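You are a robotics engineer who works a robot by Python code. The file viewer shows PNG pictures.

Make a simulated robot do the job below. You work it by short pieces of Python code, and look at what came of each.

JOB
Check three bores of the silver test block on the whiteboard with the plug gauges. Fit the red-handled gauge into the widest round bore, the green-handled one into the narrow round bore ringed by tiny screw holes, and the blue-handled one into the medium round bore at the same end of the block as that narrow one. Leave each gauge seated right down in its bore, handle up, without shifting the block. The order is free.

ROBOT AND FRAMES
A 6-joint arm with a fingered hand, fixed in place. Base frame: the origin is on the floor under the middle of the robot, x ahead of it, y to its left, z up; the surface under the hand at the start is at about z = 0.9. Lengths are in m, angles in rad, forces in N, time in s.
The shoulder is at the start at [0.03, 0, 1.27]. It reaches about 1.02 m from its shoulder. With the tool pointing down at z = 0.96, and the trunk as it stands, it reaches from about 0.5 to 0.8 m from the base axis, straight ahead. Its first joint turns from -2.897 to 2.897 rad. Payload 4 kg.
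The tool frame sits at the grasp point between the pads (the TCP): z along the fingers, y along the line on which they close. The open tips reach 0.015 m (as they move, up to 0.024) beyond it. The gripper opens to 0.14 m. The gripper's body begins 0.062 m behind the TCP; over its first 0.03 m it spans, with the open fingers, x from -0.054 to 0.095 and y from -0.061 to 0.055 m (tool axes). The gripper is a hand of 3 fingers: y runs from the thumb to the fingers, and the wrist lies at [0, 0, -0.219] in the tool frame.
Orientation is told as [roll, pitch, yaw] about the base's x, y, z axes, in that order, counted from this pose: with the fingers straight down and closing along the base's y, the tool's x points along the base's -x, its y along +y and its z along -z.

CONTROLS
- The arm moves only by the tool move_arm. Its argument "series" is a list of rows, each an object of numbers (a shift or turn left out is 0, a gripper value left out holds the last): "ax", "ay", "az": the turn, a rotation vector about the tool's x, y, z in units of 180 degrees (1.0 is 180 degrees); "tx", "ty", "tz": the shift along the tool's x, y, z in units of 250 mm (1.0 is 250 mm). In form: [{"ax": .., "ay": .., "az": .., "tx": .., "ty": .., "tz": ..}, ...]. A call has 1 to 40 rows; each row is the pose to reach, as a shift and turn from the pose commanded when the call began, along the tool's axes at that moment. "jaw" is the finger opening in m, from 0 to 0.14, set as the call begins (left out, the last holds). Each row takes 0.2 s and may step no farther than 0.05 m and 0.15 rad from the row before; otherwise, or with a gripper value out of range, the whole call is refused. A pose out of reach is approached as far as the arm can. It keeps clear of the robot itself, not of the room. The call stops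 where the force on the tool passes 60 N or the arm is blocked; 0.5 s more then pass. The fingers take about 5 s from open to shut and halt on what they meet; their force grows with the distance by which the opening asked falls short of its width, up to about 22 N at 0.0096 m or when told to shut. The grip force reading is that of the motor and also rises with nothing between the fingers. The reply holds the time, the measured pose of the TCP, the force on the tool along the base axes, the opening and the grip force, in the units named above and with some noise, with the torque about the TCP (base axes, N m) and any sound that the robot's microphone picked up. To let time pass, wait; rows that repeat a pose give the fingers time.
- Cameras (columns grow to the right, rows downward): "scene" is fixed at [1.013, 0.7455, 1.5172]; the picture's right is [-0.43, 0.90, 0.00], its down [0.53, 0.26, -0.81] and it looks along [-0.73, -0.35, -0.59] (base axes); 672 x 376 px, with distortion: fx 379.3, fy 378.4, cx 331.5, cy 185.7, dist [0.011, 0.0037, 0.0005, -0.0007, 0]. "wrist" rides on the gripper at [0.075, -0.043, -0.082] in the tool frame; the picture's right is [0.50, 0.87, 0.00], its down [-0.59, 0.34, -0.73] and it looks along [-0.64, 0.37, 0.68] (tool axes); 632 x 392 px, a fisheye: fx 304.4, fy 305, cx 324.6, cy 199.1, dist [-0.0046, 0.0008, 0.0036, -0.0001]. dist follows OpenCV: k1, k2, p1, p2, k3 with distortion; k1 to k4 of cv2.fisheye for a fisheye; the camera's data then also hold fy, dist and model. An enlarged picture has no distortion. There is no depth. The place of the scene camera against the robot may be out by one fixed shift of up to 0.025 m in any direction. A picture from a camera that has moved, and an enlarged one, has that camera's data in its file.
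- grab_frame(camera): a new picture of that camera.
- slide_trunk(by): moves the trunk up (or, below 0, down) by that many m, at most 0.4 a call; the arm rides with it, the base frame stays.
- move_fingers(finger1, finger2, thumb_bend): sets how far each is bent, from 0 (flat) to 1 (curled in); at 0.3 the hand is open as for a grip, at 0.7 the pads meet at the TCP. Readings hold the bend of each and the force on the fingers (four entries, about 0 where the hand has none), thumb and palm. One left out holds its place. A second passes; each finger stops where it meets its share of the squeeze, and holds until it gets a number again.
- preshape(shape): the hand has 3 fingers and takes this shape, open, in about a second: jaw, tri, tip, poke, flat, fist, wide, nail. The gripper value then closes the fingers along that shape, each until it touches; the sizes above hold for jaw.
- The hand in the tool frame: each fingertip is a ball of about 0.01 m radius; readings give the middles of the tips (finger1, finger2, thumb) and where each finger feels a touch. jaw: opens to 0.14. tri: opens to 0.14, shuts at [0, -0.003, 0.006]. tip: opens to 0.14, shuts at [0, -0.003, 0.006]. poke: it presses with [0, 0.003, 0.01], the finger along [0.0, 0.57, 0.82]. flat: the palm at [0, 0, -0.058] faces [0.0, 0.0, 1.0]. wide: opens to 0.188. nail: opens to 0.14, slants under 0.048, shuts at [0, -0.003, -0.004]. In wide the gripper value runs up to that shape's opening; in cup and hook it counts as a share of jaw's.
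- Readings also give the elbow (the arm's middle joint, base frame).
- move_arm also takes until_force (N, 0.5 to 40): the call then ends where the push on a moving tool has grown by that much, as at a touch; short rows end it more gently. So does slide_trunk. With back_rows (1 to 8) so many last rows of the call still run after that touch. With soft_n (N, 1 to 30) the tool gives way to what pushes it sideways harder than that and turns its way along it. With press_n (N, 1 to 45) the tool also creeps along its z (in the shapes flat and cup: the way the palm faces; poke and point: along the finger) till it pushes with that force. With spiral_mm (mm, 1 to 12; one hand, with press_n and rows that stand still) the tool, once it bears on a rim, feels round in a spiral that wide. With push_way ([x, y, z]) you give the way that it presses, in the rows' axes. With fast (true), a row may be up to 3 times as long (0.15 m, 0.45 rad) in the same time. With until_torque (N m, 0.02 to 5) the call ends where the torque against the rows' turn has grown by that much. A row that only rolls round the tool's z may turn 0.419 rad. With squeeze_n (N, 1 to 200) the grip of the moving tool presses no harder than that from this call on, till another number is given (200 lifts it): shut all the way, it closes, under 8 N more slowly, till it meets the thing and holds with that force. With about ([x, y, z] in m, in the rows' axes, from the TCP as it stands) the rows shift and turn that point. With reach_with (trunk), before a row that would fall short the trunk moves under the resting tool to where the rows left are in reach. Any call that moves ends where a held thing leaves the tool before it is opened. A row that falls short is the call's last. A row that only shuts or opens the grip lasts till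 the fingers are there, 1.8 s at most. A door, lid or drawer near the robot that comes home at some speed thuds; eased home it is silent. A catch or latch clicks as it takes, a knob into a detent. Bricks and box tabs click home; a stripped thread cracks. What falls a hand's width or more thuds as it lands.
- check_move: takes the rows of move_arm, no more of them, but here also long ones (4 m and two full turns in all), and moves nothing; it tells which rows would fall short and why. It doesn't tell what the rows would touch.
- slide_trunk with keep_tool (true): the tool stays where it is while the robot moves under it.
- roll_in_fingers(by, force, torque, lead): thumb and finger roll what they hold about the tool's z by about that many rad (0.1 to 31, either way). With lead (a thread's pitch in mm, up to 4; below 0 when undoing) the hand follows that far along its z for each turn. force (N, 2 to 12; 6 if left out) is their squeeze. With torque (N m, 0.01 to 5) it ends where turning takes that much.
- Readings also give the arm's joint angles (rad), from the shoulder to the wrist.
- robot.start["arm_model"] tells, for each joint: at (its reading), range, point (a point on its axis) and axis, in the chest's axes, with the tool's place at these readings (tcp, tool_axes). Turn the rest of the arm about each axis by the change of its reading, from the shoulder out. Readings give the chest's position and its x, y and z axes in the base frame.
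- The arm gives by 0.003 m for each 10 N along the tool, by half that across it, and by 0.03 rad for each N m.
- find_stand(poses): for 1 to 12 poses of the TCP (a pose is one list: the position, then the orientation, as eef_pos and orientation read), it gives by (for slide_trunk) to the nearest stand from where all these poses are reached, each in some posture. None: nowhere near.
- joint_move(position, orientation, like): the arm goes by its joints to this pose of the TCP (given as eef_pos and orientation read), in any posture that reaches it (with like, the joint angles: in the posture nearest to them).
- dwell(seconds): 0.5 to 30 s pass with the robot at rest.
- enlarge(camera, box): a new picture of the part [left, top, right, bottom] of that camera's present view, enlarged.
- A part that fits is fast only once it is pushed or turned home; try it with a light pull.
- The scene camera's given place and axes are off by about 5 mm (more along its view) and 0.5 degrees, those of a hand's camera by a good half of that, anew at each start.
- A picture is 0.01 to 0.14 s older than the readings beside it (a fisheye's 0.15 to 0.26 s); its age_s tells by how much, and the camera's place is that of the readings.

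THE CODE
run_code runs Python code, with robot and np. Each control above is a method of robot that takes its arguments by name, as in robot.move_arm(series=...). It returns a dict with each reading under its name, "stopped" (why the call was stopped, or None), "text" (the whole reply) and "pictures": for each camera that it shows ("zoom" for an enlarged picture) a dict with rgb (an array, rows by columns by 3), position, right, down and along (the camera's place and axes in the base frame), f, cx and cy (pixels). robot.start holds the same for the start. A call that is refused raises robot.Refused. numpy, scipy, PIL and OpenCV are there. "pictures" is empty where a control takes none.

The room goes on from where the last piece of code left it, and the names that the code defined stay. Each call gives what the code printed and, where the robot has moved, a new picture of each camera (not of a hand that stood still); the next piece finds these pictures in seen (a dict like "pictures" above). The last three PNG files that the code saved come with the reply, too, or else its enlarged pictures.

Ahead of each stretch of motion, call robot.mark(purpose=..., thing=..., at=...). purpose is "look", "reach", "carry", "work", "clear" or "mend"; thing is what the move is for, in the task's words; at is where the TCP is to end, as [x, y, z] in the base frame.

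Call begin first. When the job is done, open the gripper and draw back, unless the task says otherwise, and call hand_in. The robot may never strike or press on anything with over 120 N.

Request:
begin()

```text
The code runs in /workdir/runs/start0.
clock: 0.0
eef_pos: [0.1404, 0.3107, 1.231]
orientation: [0.001, 0.0, 0.0]
force: [0.1, -0.7, -0.4]
wrist_torque: [-0.02, 0.02, 0.01]
width: 0.1402
grasp_force: 0.0
shape: jaw
bend: [0.3, 0.3, 0.3]
finger forces: [0.0, 0.0, 0.0, 0.0, 0.0, 0.0]
fingertips: [[0.0694, 0.0403, 0.0056], [-0.0704, 0.0401, 0.006], [-0.0002, -0.0799, 0.0062]]
joint angles: [-1.23, -0.148, 0.0, 2.135, 0.0, 1.571, -0.34]
elbow: [0.0098, -0.0522, 1.629]
trunk travel left (down, up): [-0.27, 0.32]
chest position: [-0.0002, -0.0002, 1.2706]
chest axes: [[1.0, 0.0004, -0.0001], [-0.0004, 1.0, -0.0001], [0.0001, 0.0001, 1.0]]
at 0 s; pictures: scene, wrist
```

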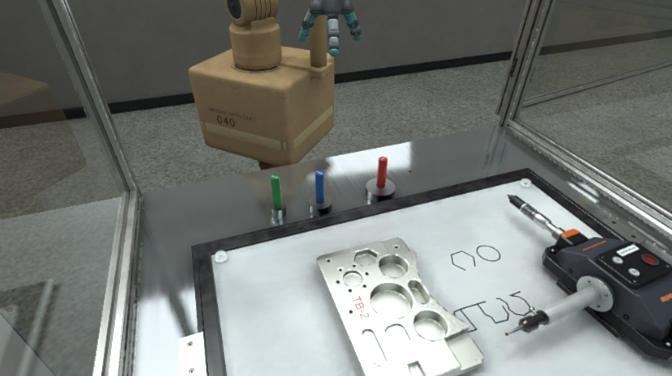

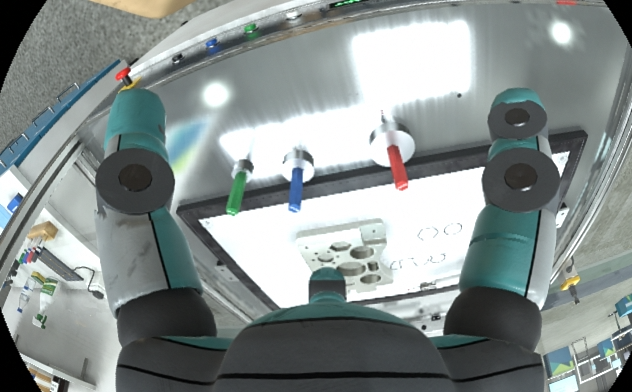

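```python
import json
from PIL import Image
s=robot.start
for k,v in s.items():
    if k not in('pictures','text'): print(k,v)
for c,p in s['pictures'].items():
    print(c,{k:v for k,v in p.items() if k!='rgb'})
z1=robot.enlarge(camera='scene',box=[300,225,500,376])
z2=robot.enlarge(camera='scene',box=[255,145,415,235])
for z in (z1,z2):
    p=z['pictures']['zoom']; print(p['rgb'].shape,{k:v for k,v in p.items() if k!='rgb'})
print(z1['text'])
```

```text
stopped None
clock 0.0
eef_pos [0.1404, 0.3107, 1.231]
orientation [0.001, 0.0, 0.0]
force [0.1, -0.7, -0.4]
wrist_torque [-0.02, 0.02, 0.01]
width 0.1402
grasp_force 0.0
shape jaw
bend [0.3, 0.3, 0.3]
finger forces [0.0, 0.0, 0.0, 0.0, 0.0, 0.0]
fingertips [[0.0694, 0.0403, 0.0056], [-0.0704, 0.0401, 0.006], [-0.0002, -0.0799, 0.0062]]
joint angles [-1.23, -0.148, 0.0, 2.135, 0.0, 1.571, -0.34]
elbow [0.0098, -0.0522, 1.629]
trunk travel left (down, up) [-0.27, 0.32]
chest position [-0.0002, -0.0002, 1.2706]
chest axes [[1.0, 0.0004, -0.0001], [-0.0004, 1.0, -0.0001], [0.0001, 0.0001, 1.0]]
arm_model {'at': [-1.23028, -0.14888, 0.0, 2.13524, 0.0, 1.5708, -0.34086], 'range': [[-2.86234, 2.86234], [-0.90757, 1.46608], [0.0, 0.0], [0.48869, 2.9147], [-2.86234, 2.86234], [-2.00713, 2.00713], [-3.00197, 3.00197]], 'point': [[0.0299, -0.0001, -0.1654], [0.0299, -0.0002, 0.0002], [0.0245, -0.0154, 0.1082], [0.0119, -0.0511, 0.3602], [0.1067, 0.2165, 0.1805], [0.1401, 0.3107, 0.1805], [0.1401, 0.3107, 0.1155]], 'axis': [[0.0001, 0.0001, -1.0], [0.0, 0.0, 0.0], [0.0, 0.0, 0.0], [0.0, 0.0, 0.0], [0.334, 0.9426, 0.0001], [-0.9426, 0.334, -0.0001], [0.0001, 0.0001, -1.0]], 'slides': [False, False, False, False, False, False, False], 'tcp': [0.1401, 0.3108, -0.0385], 'tool_axes': [[-1.0, -0.0003, -0.0001], [-0.0003, 1.0, 0.0001],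 [0.0001, 0.0001, -1.0]]}
scene {'position': array([1.013 , 0.7455, 1.5172]), 'right': array([-0.4338,  0.901 ,  0.    ]), 'down': array([ 0.5336,  0.2569, -0.8058]), 'along': array([-0.726 , -0.3496, -0.5922]), 'f': 379.3, 'cx': 331.5, 'cy': 185.7, 'fy': 378.4, 'dist': array([ 0.011 ,  0.0037,  0.0005, -0.0007,  0.    ]), 'model': 'radial', 'age_s': 0.027}
wrist {'position': array([0.0653, 0.2679, 1.3127]), 'right': array([-5.002e-01,  8.659e-01,  8.000e-04]), 'down': array([0.5874, 0.3387, 0.735 ]), 'along': array([ 0.6362,  0.3681, -0.6781]), 'f': 304.4, 'cx': 324.6, 'cy': 199.1, 'fy': 305.0, 'dist': array([-0.0046,  0.0008,  0.0036, -0.0001]), 'model': 'fisheye', 'age_s': 0.247}
(378, 672, 3) {'position': array([1.013 , 0.7455, 1.5172]), 'right': array([-0.4338,  0.901 ,  0.    ]), 'down': array([ 0.5336,  0.2569, -0.8058]), 'along': array([-0.726 , -0.3496, -0.5922]), 'f': 949.9, 'cx': 164.6, 'cy': -98.4, 'age_s': 0.027}
(378, 672, 3) {'position': array([1.013 , 0.7455, 1.5172]), 'right': array([-0.4338,  0.901 ,  0.    ]), 'down': array([ 0.5336,  0.2569, -0.8058]), 'along': array([-0.726 , -0.3496, -0.5922]), 'f': 1588.6, 'cx': 321.0, 'cy': 170.7, 'age_s': 0.027}
2.50 times; it has an f, cx and cy of its own
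at 0 s; pictures: 002_zoom.png, 003_zoom.png
```

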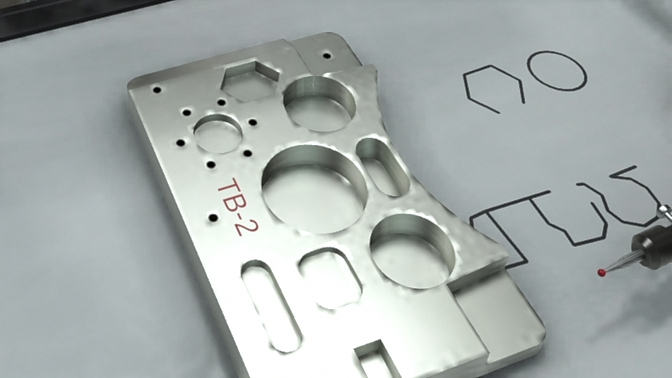

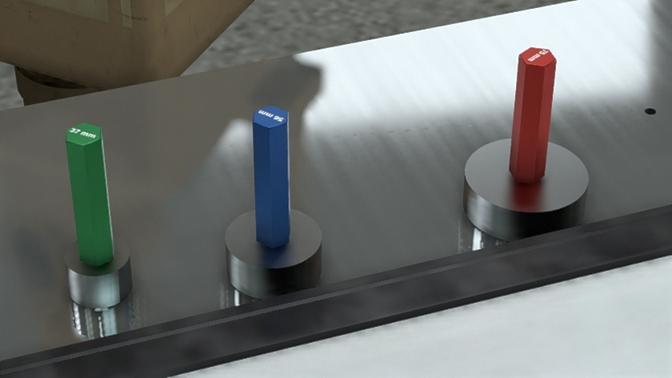

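```python
Z={}
def zoom(name,cam,box):
    r=robot.enlarge(camera=cam,box=box); p=r['pictures']['zoom']; Z[name]=p
    print(name,p['rgb'].shape,{k:v for k,v in p.items() if k!='rgb'}); return p
zoom('sg','scene',[221,168,333,231])
zoom('sb','scene',[266,161,378,224])
zoom('sr','scene',[326,148,438,211])
```

```text
sg (378, 672, 3) {'position': array([1.013 , 0.7455, 1.5172]), 'right': array([-0.4338,  0.901 ,  0.    ]), 'down': array([ 0.5336,  0.2569, -0.8058]), 'along': array([-0.726 , -0.3496, -0.5922]), 'f': 2268.9, 'cx': 661.2, 'cy': 105.9, 'age_s': 0.027}
sb (378, 672, 3) {'position': array([1.013 , 0.7455, 1.5172]), 'right': array([-0.4338,  0.901 ,  0.    ]), 'down': array([ 0.5336,  0.2569, -0.8058]), 'along': array([-0.726 , -0.3496, -0.5922]), 'f': 2268.9, 'cx': 392.5, 'cy': 148.1, 'age_s': 0.027}
sr (378, 672, 3) {'position': array([1.013 , 0.7455, 1.5172]), 'right': array([-0.4338,  0.901 ,  0.    ]), 'down': array([ 0.5336,  0.2569, -0.8058]), 'along': array([-0.726 , -0.3496, -0.5922]), 'f': 2268.9, 'cx': 33.8, 'cy': 226.0, 'age_s': 0.027}
at 0 s; pictures: 004_zoom.png, 005_zoom.png, 006_zoom.png
```

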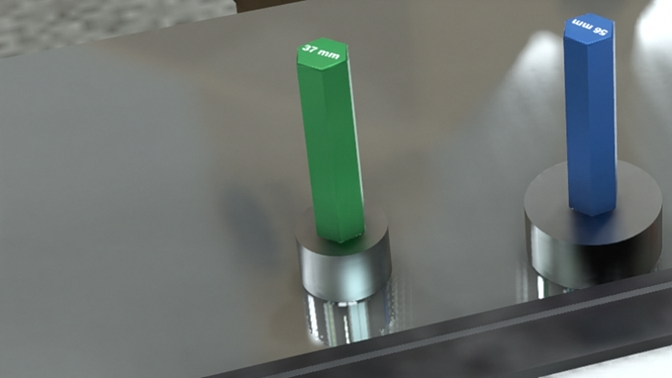

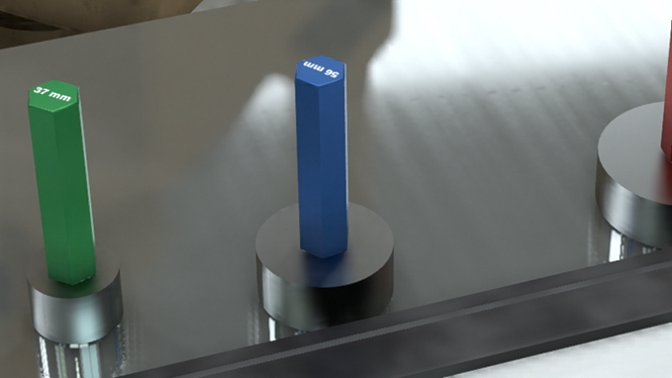

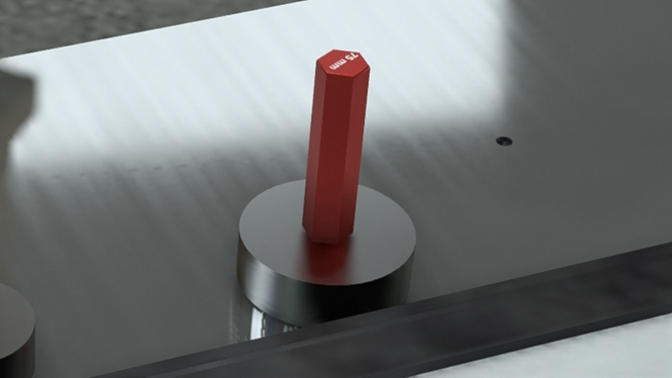

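```python
zoom('wgb','wrist',[210,140,340,220])
zoom('wr','wrist',[330,115,460,195])
zoom('wblk','wrist',[280,210,410,295])
```

```text
wgb (632, 632, 3) {'position': array([0.0653, 0.2679, 1.3127]), 'right': array([-5.002e-01,  8.659e-01,  8.000e-04]), 'down': array([0.5874, 0.3387, 0.735 ]), 'along': array([ 0.6362,  0.3681, -0.6781]), 'f': 1396.5, 'cx': 560.1, 'cy': 409.7, 'age_s': 0.247}
wr (632, 632, 3) {'position': array([0.0653, 0.2679, 1.3127]), 'right': array([-5.002e-01,  8.659e-01,  8.000e-04]), 'down': array([0.5874, 0.3387, 0.735 ]), 'along': array([ 0.6362,  0.3681, -0.6781]), 'f': 1335.8, 'cx': -24.1, 'cy': 528.0, 'age_s': 0.247}
wblk (632, 632, 3) {'position': array([0.0653, 0.2679, 1.3127]), 'right': array([-5.002e-01,  8.659e-01,  8.000e-04]), 'down': array([0.5874, 0.3387, 0.735 ]), 'along': array([ 0.6362,  0.3681, -0.6781]), 'f': 1400.6, 'cx': 213.9, 'cy': 56.4, 'age_s': 0.247}
at 0 s; pictures: 007_zoom.png, 008_zoom.png, 009_zoom.png
```

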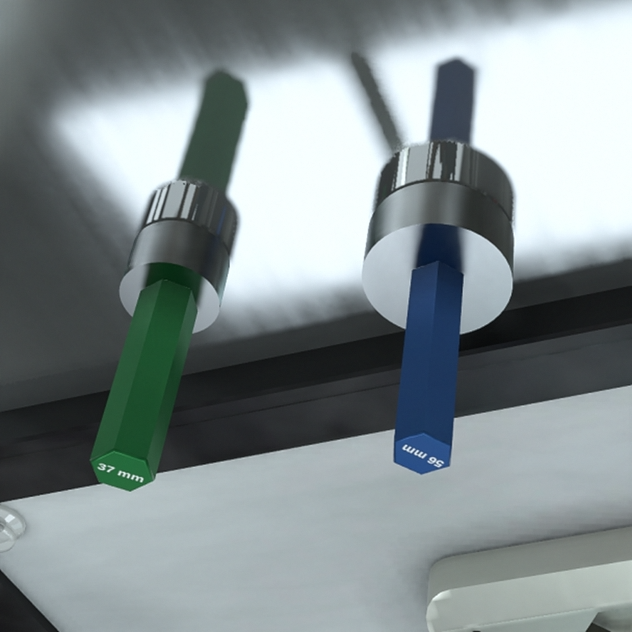

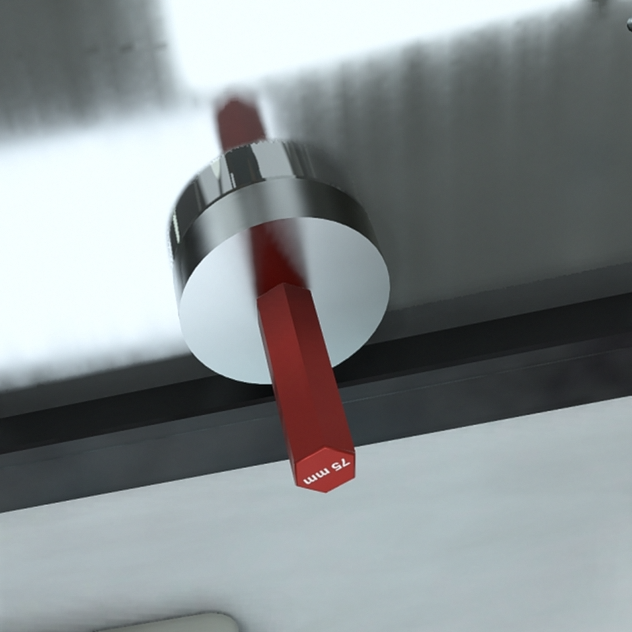

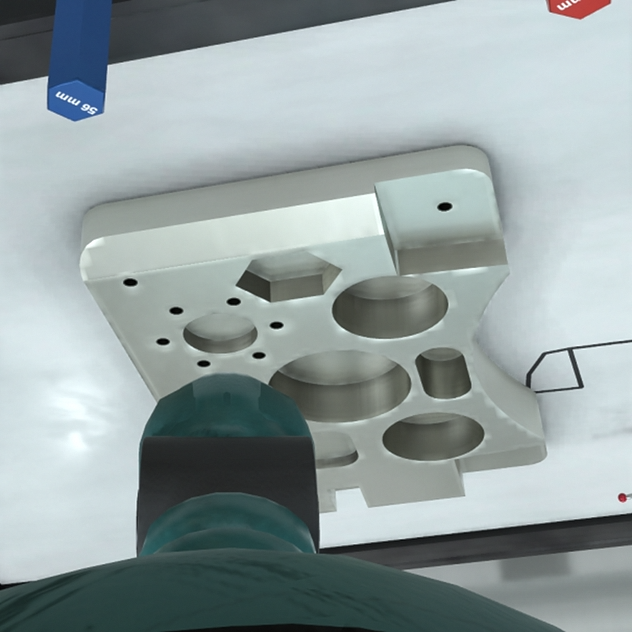

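```python
import cv2
from scipy.spatial.transform import Rotation as Rot
from scipy.optimize import least_squares
np.set_printoptions(precision=4,suppress=True,linewidth=160)
Z['s1']=z1['pictures']['zoom']; Z['s2']=z2['pictures']['zoom']
def ray(p,u,v):
    d=p['along']+p['right']*(u-p['cx'])/p['f']+p['down']*(v-p['cy'])/p.get('fy',p['f'])
    return np.array(p['position']),d/np.linalg.norm(d)
def tri(obs):
    A=np.zeros((3,3));b=np.zeros(3);R=[]
    for p,u,v in obs:
        o,d=ray(Z[p] if isinstance(p,str) else p,u,v);M=np.eye(3)-np.outer(d,d);A+=M;b+=M@o;R.append((o,M))
    x=np.linalg.solve(A,b);return x,[M@(x-o) for o,M in R]
def onz(p,u,v,z):
    o,d=ray(Z[p] if isinstance(p,str) else p,u,v);return o+d*(z-o[2])/d[2]
def proj(p,X):
    p=Z[p] if isinstance(p,str) else p
    d=np.atleast_2d(X)-p['position'];w=d@p['along']
    return np.stack([p['cx']+p['f']*(d@p['right'])/w,p['cy']+p.get('fy',p['f'])*(d@p['down'])/w],-1)
print('g',tri([('sg',322,53),('wgb',122,471)]))
print('b',tri([('sb',321,69),('wgb',422,453)]))
print('r',tri([('sr',343,63),('wr',325,469)]))
S=[(157,90),(186,112),(221,102),(253,122),(247,153),(211,164),(180,143),(327,56)]
W=[(130,282),(176,311),(234,301),(277,325),(259,355),(204,363),(163,342),(445,206)]
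for a,b in zip(S,W): print(tri([('s1',*a),('wblk',*b)]))
print('disc tops')
print('g',tri([('sg',342,228),('wgb',170,297)]))
print('b',tri([('sb',325,244),('wgb',438,279)]))
print('r',tri([('sr',327,233),('wr',284,300)]))
zoom('sA','scene',[312,232,424,295]); zoom('sB','scene',[350,272,462,335]); 
```

```text
g (array([0.4316, 0.3198, 1.0223]), [array([ 0.0008, -0.002 ,  0.0007]), array([-0.0008,  0.002 , -0.0007])])
b (array([0.3742, 0.4018, 1.0228]), [array([ 0.0021, -0.0044,  0.0003]), array([-0.0021,  0.0044, -0.0003])])
r (array([0.2591, 0.5133, 1.0228]), [array([ 0.0038, -0.0066, -0.0028]), array([-0.0038,  0.0066,  0.0028])])
(array([0.5523, 0.5111, 0.9526]), [array([ 0.0023, -0.0047,  0.    ]), array([-0.0023,  0.0047, -0.    ])])
(array([0.5633, 0.5413, 0.9528]), [array([ 0.0024, -0.0047, -0.0002]), array([-0.0024,  0.0047,  0.0002])])
(array([0.5427, 0.5614, 0.9526]), [array([ 0.0026, -0.0051, -0.0006]), array([-0.0026,  0.0051,  0.0006])])
(array([0.5509, 0.5908, 0.9524]), [array([ 0.0029, -0.0055, -0.0009]), array([-0.0029,  0.0055,  0.0009])])
(array([0.5795, 0.5977, 0.9519]), [array([ 0.0027, -0.0052, -0.0008]), array([-0.0027,  0.0052,  0.0008])])
(array([0.5996, 0.5777, 0.9517]), [array([ 0.0026, -0.0051, -0.0004]), array([-0.0026,  0.0051,  0.0004])])
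(array([0.5918, 0.5497, 0.952 ]), [array([ 0.0023, -0.0046, -0.0002]), array([-0.0023,  0.0046,  0.0002])])
(array([0.4482, 0.6169, 0.9391]), [array([ 0.0034, -0.0061, -0.0021]), array([-0.0034,  0.0061,  0.0021])])
disc tops
g (array([0.4335, 0.3207, 0.9379]), [array([ 0.0012, -0.0027,  0.0008]), array([-0.0012,  0.0027, -0.0008])])
b (array([0.3764, 0.403 , 0.9381]), [array([ 0.0021, -0.0044,  0.0002]), array([-0.0021,  0.0044, -0.0002])])
r (array([0.2591, 0.5136, 0.9379]), [array([ 0.0036, -0.0064, -0.0022]), array([-0.0036,  0.0064,  0.0022])])
sA (378, 672, 3) {'position': array([1.013 , 0.7455, 1.5172]), 'right': array([-0.4338,  0.901 ,  0.    ]), 'down': array([ 0.5336,  0.2569, -0.8058]), 'along': array([-0.726 , -0.3496, -0.5922]), 'f': 2271.8, 'cx': 117.3, 'cy': -277.9, 'age_s': 0.027}
sB (378, 672, 3) {'position': array([1.013 , 0.7455, 1.5172]), 'right': array([-0.4338,  0.901 ,  0.    ]), 'down': array([ 0.5336,  0.2569, -0.8058]), 'along': array([-0.726 , -0.3496, -0.5922]), 'f': 2274.7, 'cx': -110.3, 'cy': -517.9, 'age_s': 0.027}
at 0 s; pictures: 010_zoom.png, 011_zoom.png
```

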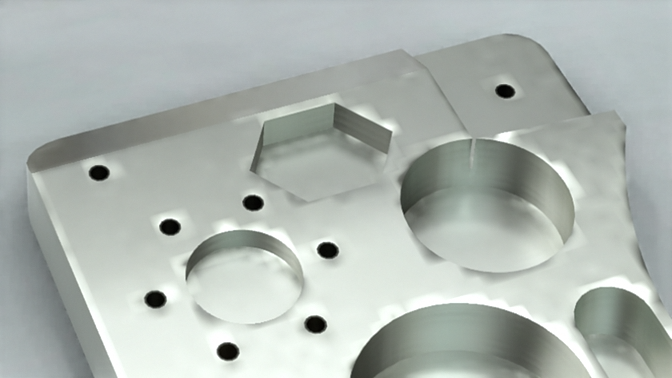

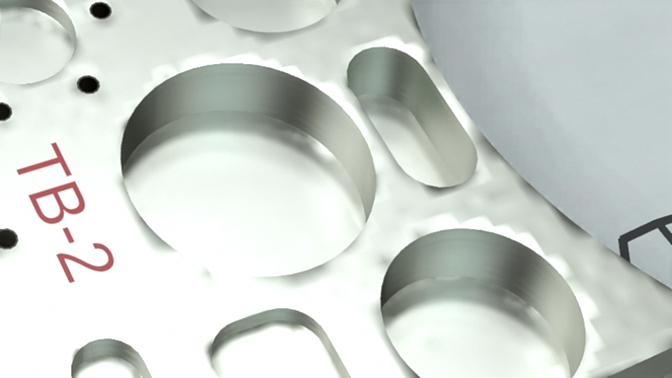

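```python
print('gbore',tri([('sA',244,276),('wblk',220,332)]))
print('bbore',tri([('sA',488,205),('wblk',390,307)]))
print('rbore',tri([('sB',248,170),('wblk',339,386)]))
print('obore',tri([('sB',483,314),('wblk',434,435)]))
for nm,(x,y) in dict(g=(0.571,0.570),b=(0.52,0.635),r=(0.60,0.645)).items():
    for z in (1.0,1.05,1.1):
        r=robot.find_stand(poses=[[x,y,z,0,0,0]]); print(nm,z,r['text'])
```

```text
gbore (array([0.5712, 0.5706, 0.9513]), [array([ 0.0027, -0.0052, -0.0005]), array([-0.0027,  0.0052,  0.0005])])
bbore (array([0.512 , 0.6304, 0.952 ]), [array([ 0.0033, -0.0059, -0.0018]), array([-0.0033,  0.0059,  0.0018])])
rbore (array([0.5879, 0.6519, 0.9503]), [array([ 0.0031, -0.0057, -0.0015]), array([-0.0031,  0.0057,  0.0015])])
obore (array([0.6066, 0.7266, 0.9506]), [array([ 0.0033, -0.0058, -0.0023]), array([-0.0033,  0.0058,  0.0023])])
g 1.0 by: None
g 1.05 by: None
g 1.1 by: None
b 1.0 by: None
b 1.05 by: None
b 1.1 by: None
r 1.0 by: None
r 1.05 by: None
r 1.1 by: None
at 0 s; pictures: scene, wrist
```

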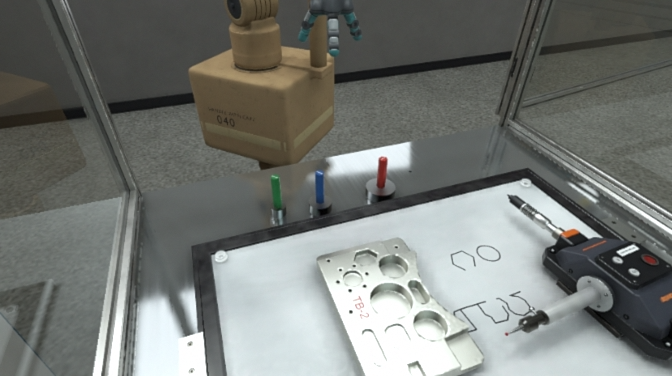

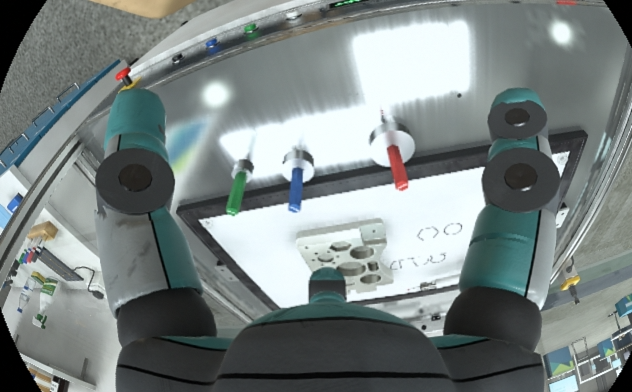

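```python
R0=np.diag([-1.,1,-1])
def rpy2R(o): return Rot.from_euler('xyz',o).as_matrix()@R0
def R2rpy(R): return Rot.from_matrix(R@R0).as_euler('xyz')
SH=np.array([0.03,0])
def leanR(p,tilt,spin=0):
    az=np.arctan2(p[1]-SH[1],p[0]-SH[0])
    return Rot.from_euler('z',az).as_matrix()@Rot.from_euler('y',-tilt).as_matrix()@Rot.from_euler('z',spin).as_matrix()@R0
az=np.radians(49)
for t in (0,10,20,30,45,75):
    lo,hi=0.7,1.05
    for i in range(7):
        m=(lo+hi)/2; p=[SH[0]+m*np.cos(az),m*np.sin(az),1.04]
        r=robot.find_stand(poses=[p+list(R2rpy(leanR(p,np.radians(t))))])
        if r.get('by') is None: hi=m
        else: lo=m; by=r['by']
    print(t,lo,by)
zoom('h','scene',[275,0,387,63])
zoom('wf1','wrist',[80,70,200,190])
zoom('wf2','wrist',[460,70,580,190])
```

```text
0 0.7574218749999999 0.0
10 0.795703125 0.0
20 0.83125 0.0
30 0.8667968749999999 0.0
45 0.9132812499999999 -0.1
75 0.96796875 -0.2
h (378, 672, 3) {'position': array([1.013 , 0.7455, 1.5172]), 'right': array([-0.4338,  0.901 ,  0.    ]), 'down': array([ 0.5336,  0.2569, -0.8058]), 'along': array([-0.726 , -0.3496, -0.5922]), 'f': 2277.4, 'cx': 338.5, 'cy': 1115.1, 'age_s': 0.027}
wf1 (632, 632, 3) {'position': array([0.0653, 0.2679, 1.3127]), 'right': array([-0.5002,  0.8659,  0.0008]), 'down': array([0.5874, 0.3387, 0.735 ]), 'along': array([ 0.6362,  0.3681, -0.6781]), 'f': 899.9, 'cx': 1022.6, 'cy': 599.4, 'age_s': 0.247}
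wf2 (632, 632, 3) {'position': array([0.0653, 0.2679, 1.3127]), 'right': array([-0.5002,  0.8659,  0.0008]), 'down': array([0.5874, 0.3387, 0.735 ]), 'along': array([ 0.6362,  0.3681, -0.6781]), 'f': 846.0, 'cx': -403.9, 'cy': 590.6, 'age_s': 0.247}
at 0 s; pictures: scene, wrist, 064_zoom.png, 065_zoom.png, 066_zoom.png
```

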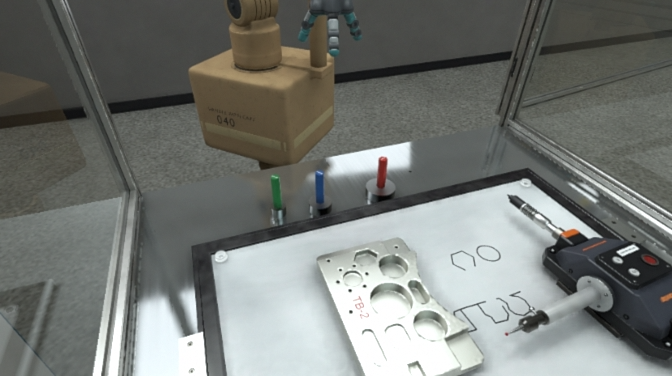

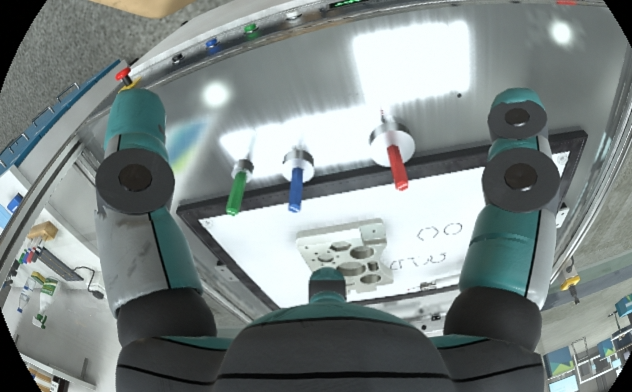

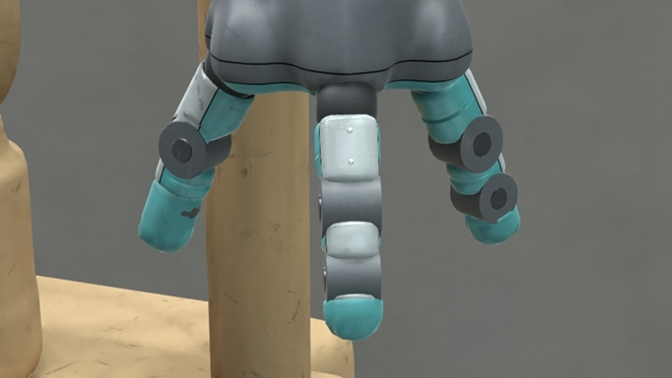

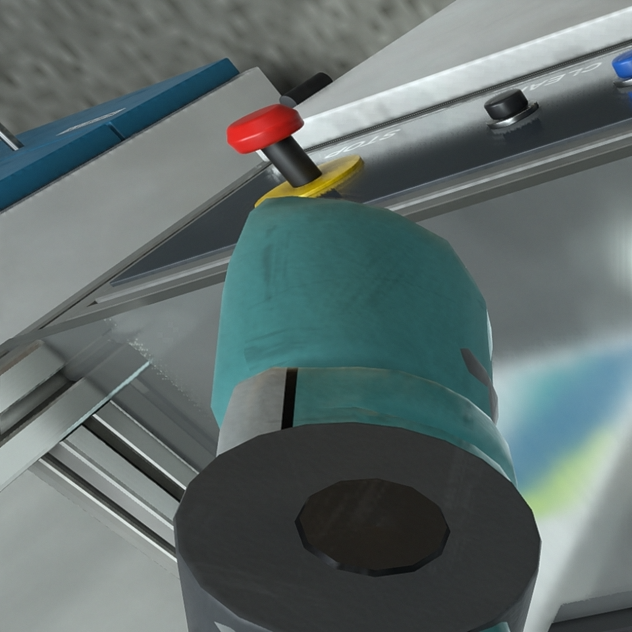

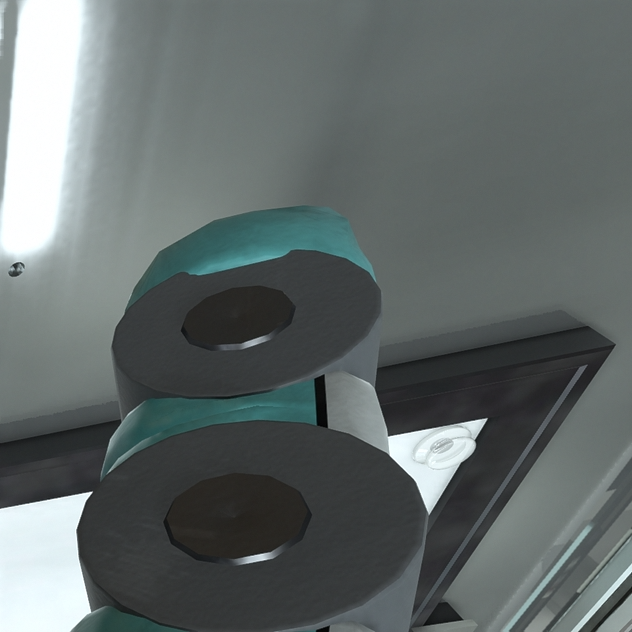

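```python
def fray(p,u,v):
    K=np.array([[p['f'],0,p['cx']],[0,p['fy'],p['cy']],[0,0,1]]);pt=np.array([[[u,v]]],float)
    if p['model']=='fisheye':
        x=(u-p['cx'])/p['f'];y=(v-p['cy'])/p['fy'];td=np.hypot(x,y);t=td;k=p['dist']
        for i in range(20): t=td/(1+k[0]*t**2+k[1]*t**4+k[2]*t**6+k[3]*t**8)
        d=p['along']*np.cos(t)+np.sin(t)*(p['right']*x+p['down']*y)/td
    else:
        x,y=cv2.undistortPoints(pt,K,p['dist'])[0,0]; d=p['along']+p['right']*x+p['down']*y
    return p['position'],d/np.linalg.norm(d)
def fz(p,u,v,z):
    o,d=fray(p,u,v);return o+d*(z-o[2])/d[2]
ps=s['pictures']['scene'];pw=s['pictures']['wrist']
print('table edge',fz(ps,140,190,.9),fz(ps,498,126,.9),fz(pw,300,10,.9),fz(pw,200,40,.9))
for z in (1.08,1.1,1.12): print('chest top',z,fz(ps,190,68,z),fz(ps,285,92,z),fz(ps,334,57,z))
for z in (0.85,0.9,0.95): print('chest bot',z,fz(ps,206,145,z),fz(ps,290,165,z),fz(ps,333,124,z),fz(pw,160,19,z))
for z in (0.8,0.85,0.9): print('estop',fz(pw,123,75,z),'btn',fz(pw,212,43,z),fz(pw,250,28,z),'panel edge',fz(pw,190,22,z))
hexv=dict(g=('wgb',[(91,460),(114,450),(146,460),(154,479),(131,491),(99,481)]),b=('wgb',[(394,443),(421,432),(450,445),(450,465),(421,474),(393,462)]),r=('wr',[(296,461),(325,446),(354,454),(355,476),(326,493),(297,484)]))
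for k,(p,V) in hexv.items():
    X=np.array([onz(p,*v,1.018) for v in V]);c=X.mean(0);d=X-c
    a=np.angle(np.exp(6j*np.arctan2(d[:,1],d[:,0])).sum())/6
    print(k,c,np.linalg.norm(d,axis=1).mean(),'vertex az',np.degrees(a)%60,'radial az',np.degrees(np.arctan2(c[1],c[0]-.03)))
zoom('wp','wrist',[100,0,300,120]); zoom('sc','scene',[160,0,400,200])
```

```text
table edge [ 0.4978 -0.0755  0.9   ] [-0.314   0.7519  0.9   ] [0.1549 0.283  0.9   ] [0.2536 0.1735 0.9   ]
chest top 1.08 [ 0.08   -0.2309  1.08  ] [0.1171 0.1628 1.08  ] [-0.237   0.1537  1.08  ]
chest top 1.1 [ 0.1227 -0.1862  1.1   ] [0.1581 0.1895 1.1   ] [-0.1799  0.1808  1.1   ]
chest top 1.12 [ 0.1654 -0.1416  1.12  ] [0.199  0.2161 1.12  ] [-0.1227  0.2079  1.12  ]
chest bot 0.85 [ 0.1684 -0.1448  0.85  ] [0.1515 0.1829 0.85  ] [-0.1666  0.1839  0.85  ] [0.266  0.0832 0.85  ]
chest bot 0.9 [ 0.2317 -0.0781  0.9   ] [0.2161 0.2251 0.9   ] [-0.0782  0.226   0.9   ] [0.2444 0.1031 0.9   ]
chest bot 0.95 [ 0.295  -0.0114  0.95  ] [0.2806 0.2672 0.95  ] [0.0102 0.268  0.95  ] [0.2227 0.1231 0.95  ]
estop [0.4302 0.0089 0.8   ] btn [0.2962 0.1737 0.8   ] [0.2426 0.226  0.8   ] panel edge [0.2736 0.1213 0.8   ]
estop [0.3946 0.0341 0.85  ] btn [0.2736 0.1829 0.85  ] [0.2253 0.2301 0.85  ] panel edge [0.2533 0.1356 0.85  ]
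estop [0.3591 0.0594 0.9   ] btn [0.2511 0.1921 0.9   ] [0.208  0.2342 0.9   ] panel edge [0.233  0.1499 0.9   ]
g [0.4384 0.3187 1.018 ] 0.0103597152088689 vertex az 31.778688264868226 radial az 37.969907732175436
b [0.3822 0.3996 1.018 ] 0.010300880387263857 vertex az 25.817007488170493 radial az 48.61276775661935
r [0.2642 0.5085 1.018 ] 0.010288064760405512 vertex az 41.34085953739899 radial az 65.2653454455808
wp (632, 632, 3) {'position': array([0.0653, 0.2679, 1.3127]), 'right': array([-0.5002,  0.8659,  0.0008]), 'down': array([0.5874, 0.3387, 0.735 ]), 'along': array([ 0.6362,  0.3681, -0.6781]), 'f': 603.5, 'cx': 682.0, 'cy': 697.7, 'age_s': 0.247}
sc (378, 672, 3) {'position': array([1.013 , 0.7455, 1.5172]), 'right': array([-0.4338,  0.901 ,  0.    ]), 'down': array([ 0.5336,  0.2569, -0.8058]), 'along': array([-0.726 , -0.3496, -0.5922]), 'f': 715.9, 'cx': 432.6, 'cy': 350.5, 'age_s': 0.027}
at 0 s; pictures: 068_zoom.png, 069_zoom.png
```

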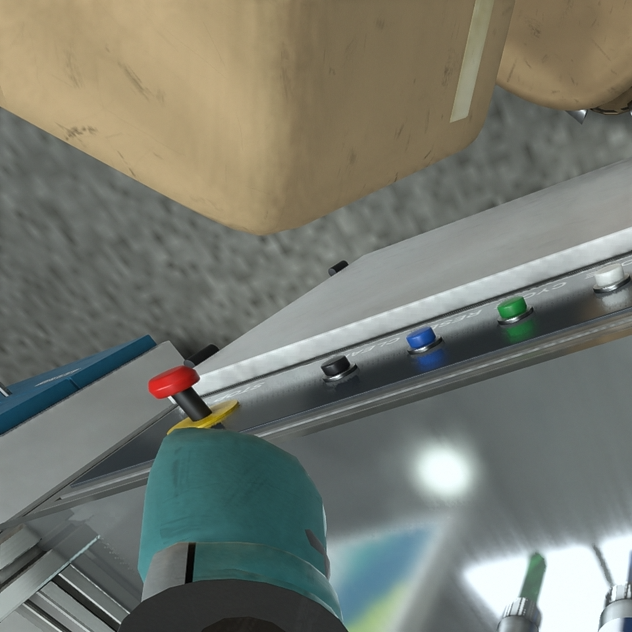

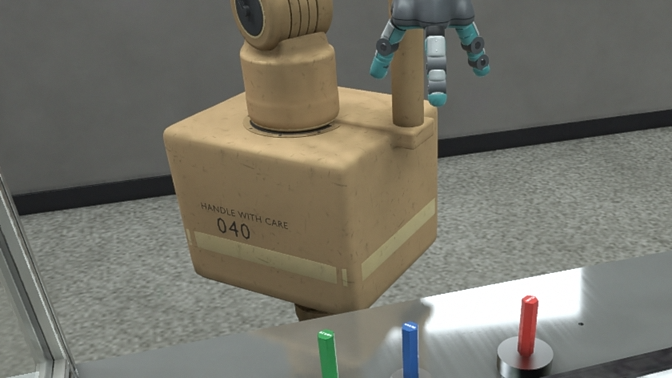

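```python
print('chest corner',onz('wp',265,236,0.85),'button tip',[onz('wp',420,332,z) for z in (0.85,0.87,0.9)])
def sideR(yaw,tilt=75):
    return Rot.from_euler('z',np.radians(yaw)).as_matrix()@Rot.from_euler('y',-np.radians(tilt)).as_matrix()@Rot.from_euler('z',np.pi).as_matrix()@R0
GP=np.array([0,-0.0063,0.0115])
def tcp_for(h,R): return np.array(h)-R@GP
poses=[]
for h,yaw in [((.262,.51,.99),41),((.262-.045,.51-.04,1.02),41),((.588,.652,1.0),18),((.588,.652,1.07),18),((.38,.40,.99),26),((.38-.045,.4-.022,1.02),26),((.512,.63,1.0),26),((.436,.319,.99),32),((.436-.04,.319-.025,1.02),32),((.571,.57,1.02),55)]:
    R=sideR(yaw); poses.append(list(tcp_for(h,R))+list(R2rpy(R)))
    print(np.array(poses[-1]),robot.find_stand(poses=[poses[-1]])['by'])
print(robot.find_stand(poses=poses)['text'])
def fproj(p,X):
    d=np.asarray(X)-p['position'];x,y,w=d@p['right'],d@p['down'],d@p['along']
    if p['model']=='fisheye':
        r=np.hypot(x,y);t=np.arctan2(r,w);k=p['dist'];td=t*(1+k[0]*t**2+k[1]*t**4+k[2]*t**6+k[3]*t**8)
        return np.array([p['cx']+p['f']*td*x/r,p['cy']+p['fy']*td*y/r])
    return np.array([p['cx']+p['f']*x/w,p['cy']+p['fy']*y/w])
STATION=0
def zat(name,cam,X,w=None,full=None):
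    p=full or robot.grab_frame(camera=cam)['pictures'][cam]
    u,v=fproj(p,X);H,W=p['rgb'].shape[:2]
    w=w or (112 if cam=='scene' else 106);h=w*9/16 if cam=='scene' else w*0.62
    l=int(round(np.clip(u-w/2,0,W-w)));t=int(round(np.clip(v-h/2,0,H-h)))
    r=robot.enlarge(camera=cam,box=[l,t,l+int(w),t+int(h)]);q=dict(r['pictures']['zoom']);q['cam']=cam;q['st']=STATION;Z[name]=q;return q
for k in Z: Z[k]=dict(Z[k]); Z[k]['cam']='wrist' if k[0]=='w' else 'scene'; Z[k]['st']=0
G0=dict(g=np.array([.436,.319]),b=np.array([.38,.40]),r=np.array([.262,.51]))
for k,v in G0.items(): zat('w0'+k,'wrist',[*v,.975])
zat('w0B','wrist',[.55,.605,.95])
def sheet(names,fn='sheet.png',cols=2,ims=None):
    ims=ims or [Z[n]['rgb'] for n in names];H=max(i.shape[0] for i in ims);W=max(i.shape[1] for i in ims)
    rows=(len(ims)+cols-1)//cols;o=np.zeros((rows*H,cols*W,3),np.uint8)
    for j,i in enumerate(ims): o[j//cols*H:j//cols*H+i.shape[0],j%cols*W:j%cols*W+i.shape[1]]=i
    Image.fromarray(o).save(fn)
sheet(['w0g','w0b','w0r','w0B'])
```

```text
chest corner [0.2638 0.0854 0.85  ] button tip [array([0.2701, 0.1802, 0.85  ]), array([0.2612, 0.184 , 0.87  ]), array([0.248 , 0.1897, 0.9   ])]
[ 0.2577  0.498   0.993  -0.      1.309  -2.426 ] None
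[ 0.2127  0.458   1.023  -0.      1.309  -2.426 ] None
[ 0.5794  0.6426  1.003  -0.      1.309  -2.8274] -0.2
[ 0.5794  0.6426  1.073  -0.      1.309  -2.8274] -0.1
[ 0.3728  0.3895  0.993  -0.      1.309  -2.6878] None
[ 0.3278  0.3675  1.023  -0.      1.309  -2.6878] None
[ 0.5048  0.6195  1.003  -0.      1.309  -2.6878] 0.0
[ 0.4299  0.3078  0.993  -0.      1.309  -2.5831] None
[ 0.3899  0.2828  1.023  -0.      1.309  -2.5831] None
[ 0.5698  0.5573  1.023   0.      1.309  -2.1817] 0.0
by: None
at 0 s; pictures: scene, wrist, sheet.png
```

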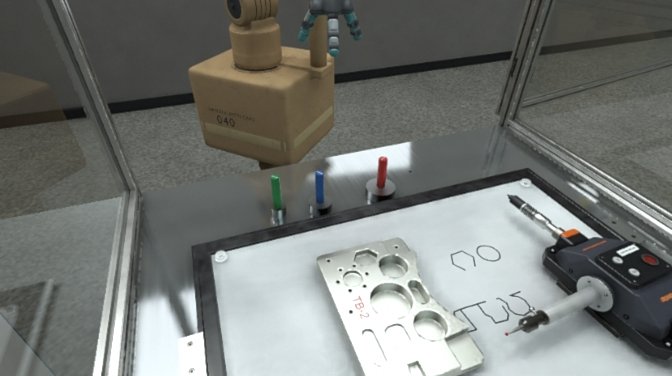

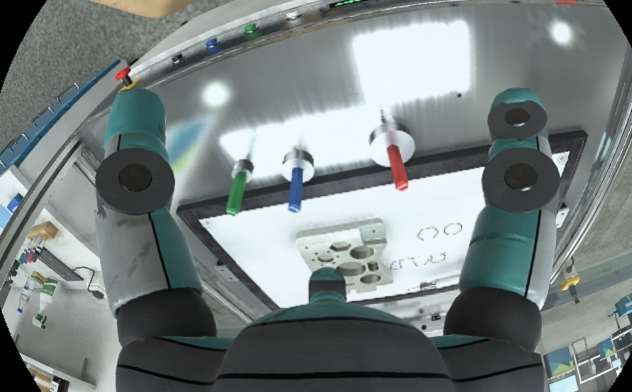

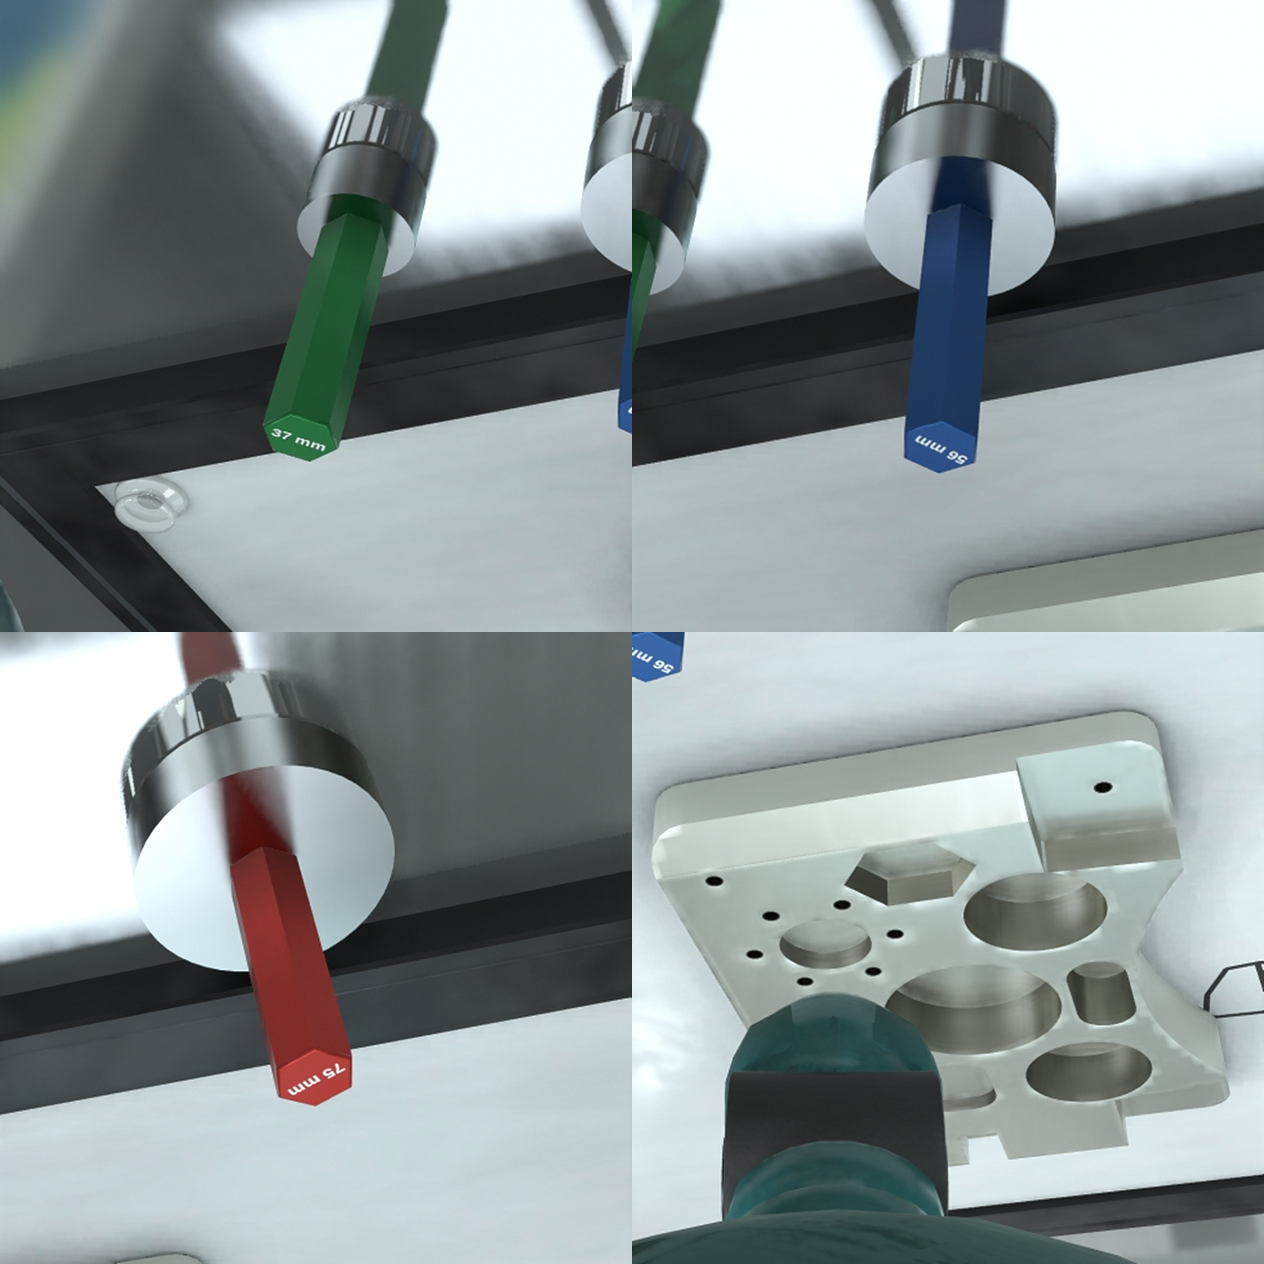

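```python
cmdP=np.array(s['eef_pos']);cmdR=rpy2R(s['orientation'])
def row(P,R,P0=None,Rb=None):
    P0=cmdP if P0 is None else P0;Rb=cmdR if Rb is None else Rb
    t=Rb.T@(np.asarray(P)-P0)/0.25;a=Rot.from_matrix(Rb.T@R).as_rotvec()/np.pi
    return dict(tx=float(t[0]),ty=float(t[1]),tz=float(t[2]),ax=float(a[0]),ay=float(a[1]),az=float(a[2]))
R=sideR(41);print(robot.check_move(series=[row(tcp_for((.262,.51,.99),R),R)])['text'])
R=sideR(65);print(robot.check_move(series=[row(tcp_for((.262,.51,1.24),R),R)])['text'])
def fs(h,yaw,t):
    R=sideR(yaw,t);return robot.find_stand(poses=[list(tcp_for(h,R))+list(R2rpy(R))])['by']
for k,yaws in dict(r=(41,65,101),b=(26,48,86),g=(32,92,-28)).items():
    for y in yaws:
        print(k,y,[(t,fs([*G0[k],.99],y,t)) for t in (15,30,45,55,65,75,85)])
```

```text
would fall short: row 1 (row 1: the arm would meet the robot's body; short by 0.203 m and 1.606 rad; no clear posture reaches the last pose from here; with reach_with the robot looks for a place from which the rows are in reach)
fingertips at the last pose, as now bent (base frame): [[0.302, 0.484, 1.06], [0.274, 0.46, 0.924], [0.209, 0.562, 0.992]]
would fall short: row 1 (row 1: the arm would meet the robot's body; short by 0.036 m and 0.367 rad; the last pose is in reach with the trunk moved by -0.05 m; with reach_with the robot looks for a place from which the rows are in reach)
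fingertips at the last pose, as now bent (base frame): [[0.309, 0.502, 1.31], [0.294, 0.469, 1.174], [0.193, 0.537, 1.242]]
r 41 [(15, 0.0), (30, 0.0), (45, -0.1), (55, None), (65, None), (75, None), (85, None)]
r 65 [(15, 0.0), (30, 0.0), (45, -0.1), (55, None), (65, None), (75, None), (85, None)]
r 101 [(15, 0.0), (30, 0.0), (45, -0.1), (55, -0.1), (65, -0.2), (75, -0.2), (85, None)]
b 26 [(15, 0.0), (30, -0.1), (45, -0.1), (55, None), (65, None), (75, None), (85, None)]
b 48 [(15, 0.0), (30, -0.1), (45, -0.1), (55, -0.2), (65, -0.2), (75, None), (85, None)]
b 86 [(15, 0.0), (30, 0.0), (45, -0.1), (55, -0.2), (65, -0.2), (75, -0.2), (85, None)]
g 32 [(15, 0.0), (30, -0.1), (45, -0.2), (55, -0.2), (65, -0.2), (75, None), (85, None)]
g 92 [(15, 0.0), (30, 0.0), (45, -0.1), (55, -0.1), (65, -0.2), (75, -0.2), (85, -0.2)]
g -28 [(15, 0.0), (30, 0.0), (45, -0.1), (55, -0.1), (65, -0.1), (75, -0.2), (85, -0.2)]
at 0 s; pictures: scene, wrist
```

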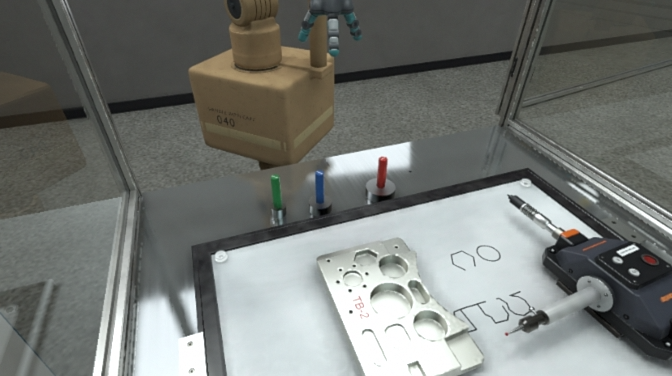

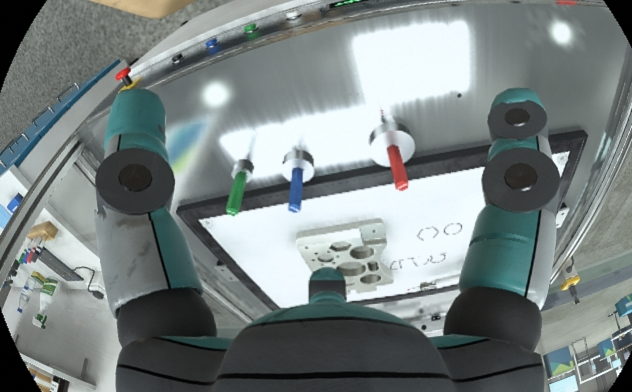

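```python
TILT=76
def ik(P,R,zs):
    w=np.asarray(P)-0.219*R[:,2];az=np.arctan2(w[1],w[0]-.03);r=np.hypot(w[1],w[0]-.03)-.1;z=w[2]-zs;d=np.hypot(r,z)
    a,b=.364,.336;q2=np.arctan2(r,z)-np.arccos(np.clip((a*a+d*d-b*b)/(2*a*d),-1,1));rel=np.arccos(np.clip((d*d-a*a-b*b)/(2*a*b),-1,1))
    e=np.array([np.cos(az),np.sin(az),0]);l=np.array([-np.sin(az),np.cos(az),0]);t=R[:,2]
    return dict(w=w.round(3),az=round(np.degrees(az),1),d=round(d,3),q2=round(q2,2),q4=round(q2+rel,2),q5=round(np.arctan2(t@l,-t[2]),2),q6=round(np.arccos(t@e),2))
def ease(n):
    t=np.arange(1,n+1)/n;return t*t*(3-2*t)
def lin(P0,Ra,P1,Rb,n):
    rv=Rot.from_matrix(Ra.T@Rb).as_rotvec()
    return [(P0+(P1-P0)*u,Ra@Rot.from_rotvec(rv*u).as_matrix()) for u in ease(n)]
def hd(y): return np.array([np.cos(np.radians(y)),np.sin(np.radians(y)),0])
Rr=sideR(101.3,TILT)
pre=tcp_for([.263,.51,.99],Rr)-0.045*hd(101.3)+[0,0,.02]
path=lin(cmdP,cmdR,pre+[0,0,.24],Rr,20)
for P,R in path[::3]+path[-1:]: print(P,ik(P,R,1.27))
print(robot.check_move(series=[row(*p) for p in path])['text'])
```

```text
[0.1414 0.3118 1.2312] {'w': array([0.143, 0.31 , 1.45 ]), 'az': np.float64(70.0), 'd': np.float64(0.292), 'q2': np.float64(-0.15), 'q4': np.float64(2.14), 'q5': np.float64(0.01), 'q6': np.float64(1.57)}
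[0.1549 0.3258 1.2333] {'w': array([0.179, 0.304, 1.45 ]), 'az': np.float64(63.9), 'd': np.float64(0.298), 'q2': np.float64(-0.12), 'q4': np.float64(2.14), 'q5': np.float64(0.14), 'q6': np.float64(1.53)}
[0.1798 0.3517 1.2371] {'w': array([0.236, 0.288, 1.439]), 'az': np.float64(54.4), 'd': np.float64(0.305), 'q2': np.float64(-0.06), 'q4': np.float64(2.19), 'q5': np.float64(0.39), 'q6': np.float64(1.48)}
[0.2103 0.3834 1.2419] {'w': array([0.288, 0.265, 1.409]), 'az': np.float64(45.8), 'd': np.float64(0.304), 'q2': np.float64(0.05), 'q4': np.float64(2.3), 'q5': np.float64(0.69), 'q6': np.float64(1.43)}
[0.2408 0.4152 1.2466] {'w': array([0.317, 0.249, 1.367]), 'az': np.float64(40.9), 'd': np.float64(0.296), 'q2': np.float64(0.19), 'q4': np.float64(2.46), 'q5': np.float64(0.97), 'q6': np.float64(1.34)}
[0.2656 0.441  1.2505] {'w': array([0.324, 0.245, 1.328]), 'az': np.float64(39.8), 'd': np.float64(0.289), 'q2': np.float64(0.31), 'q4': np.float64(2.6), 'q5': np.float64(1.18), 'q6': np.float64(1.19)}
[0.2792 0.4551 1.2526] {'w': array([0.322, 0.247, 1.307]), 'az': np.float64(40.3), 'd': np.float64(0.285), 'q2': np.float64(0.38), 'q4': np.float64(2.68), 'q5': np.float64(1.29), 'q6': np.float64(1.09)}
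[0.2802 0.4562 1.2528] {'w': array([0.322, 0.248, 1.306]), 'az': np.float64(40.3), 'd': np.float64(0.285), 'q2': np.float64(0.38), 'q4': np.float64(2.69), 'q5': np.float64(1.29), 'q6': np.float64(1.08)}
every row is in reach
fingertips at the last pose, as now bent (base frame): [[0.315, 0.487, 1.32], [0.321, 0.453, 1.184], [0.2, 0.446, 1.252]]
at 0 s; pictures: scene, wrist
```

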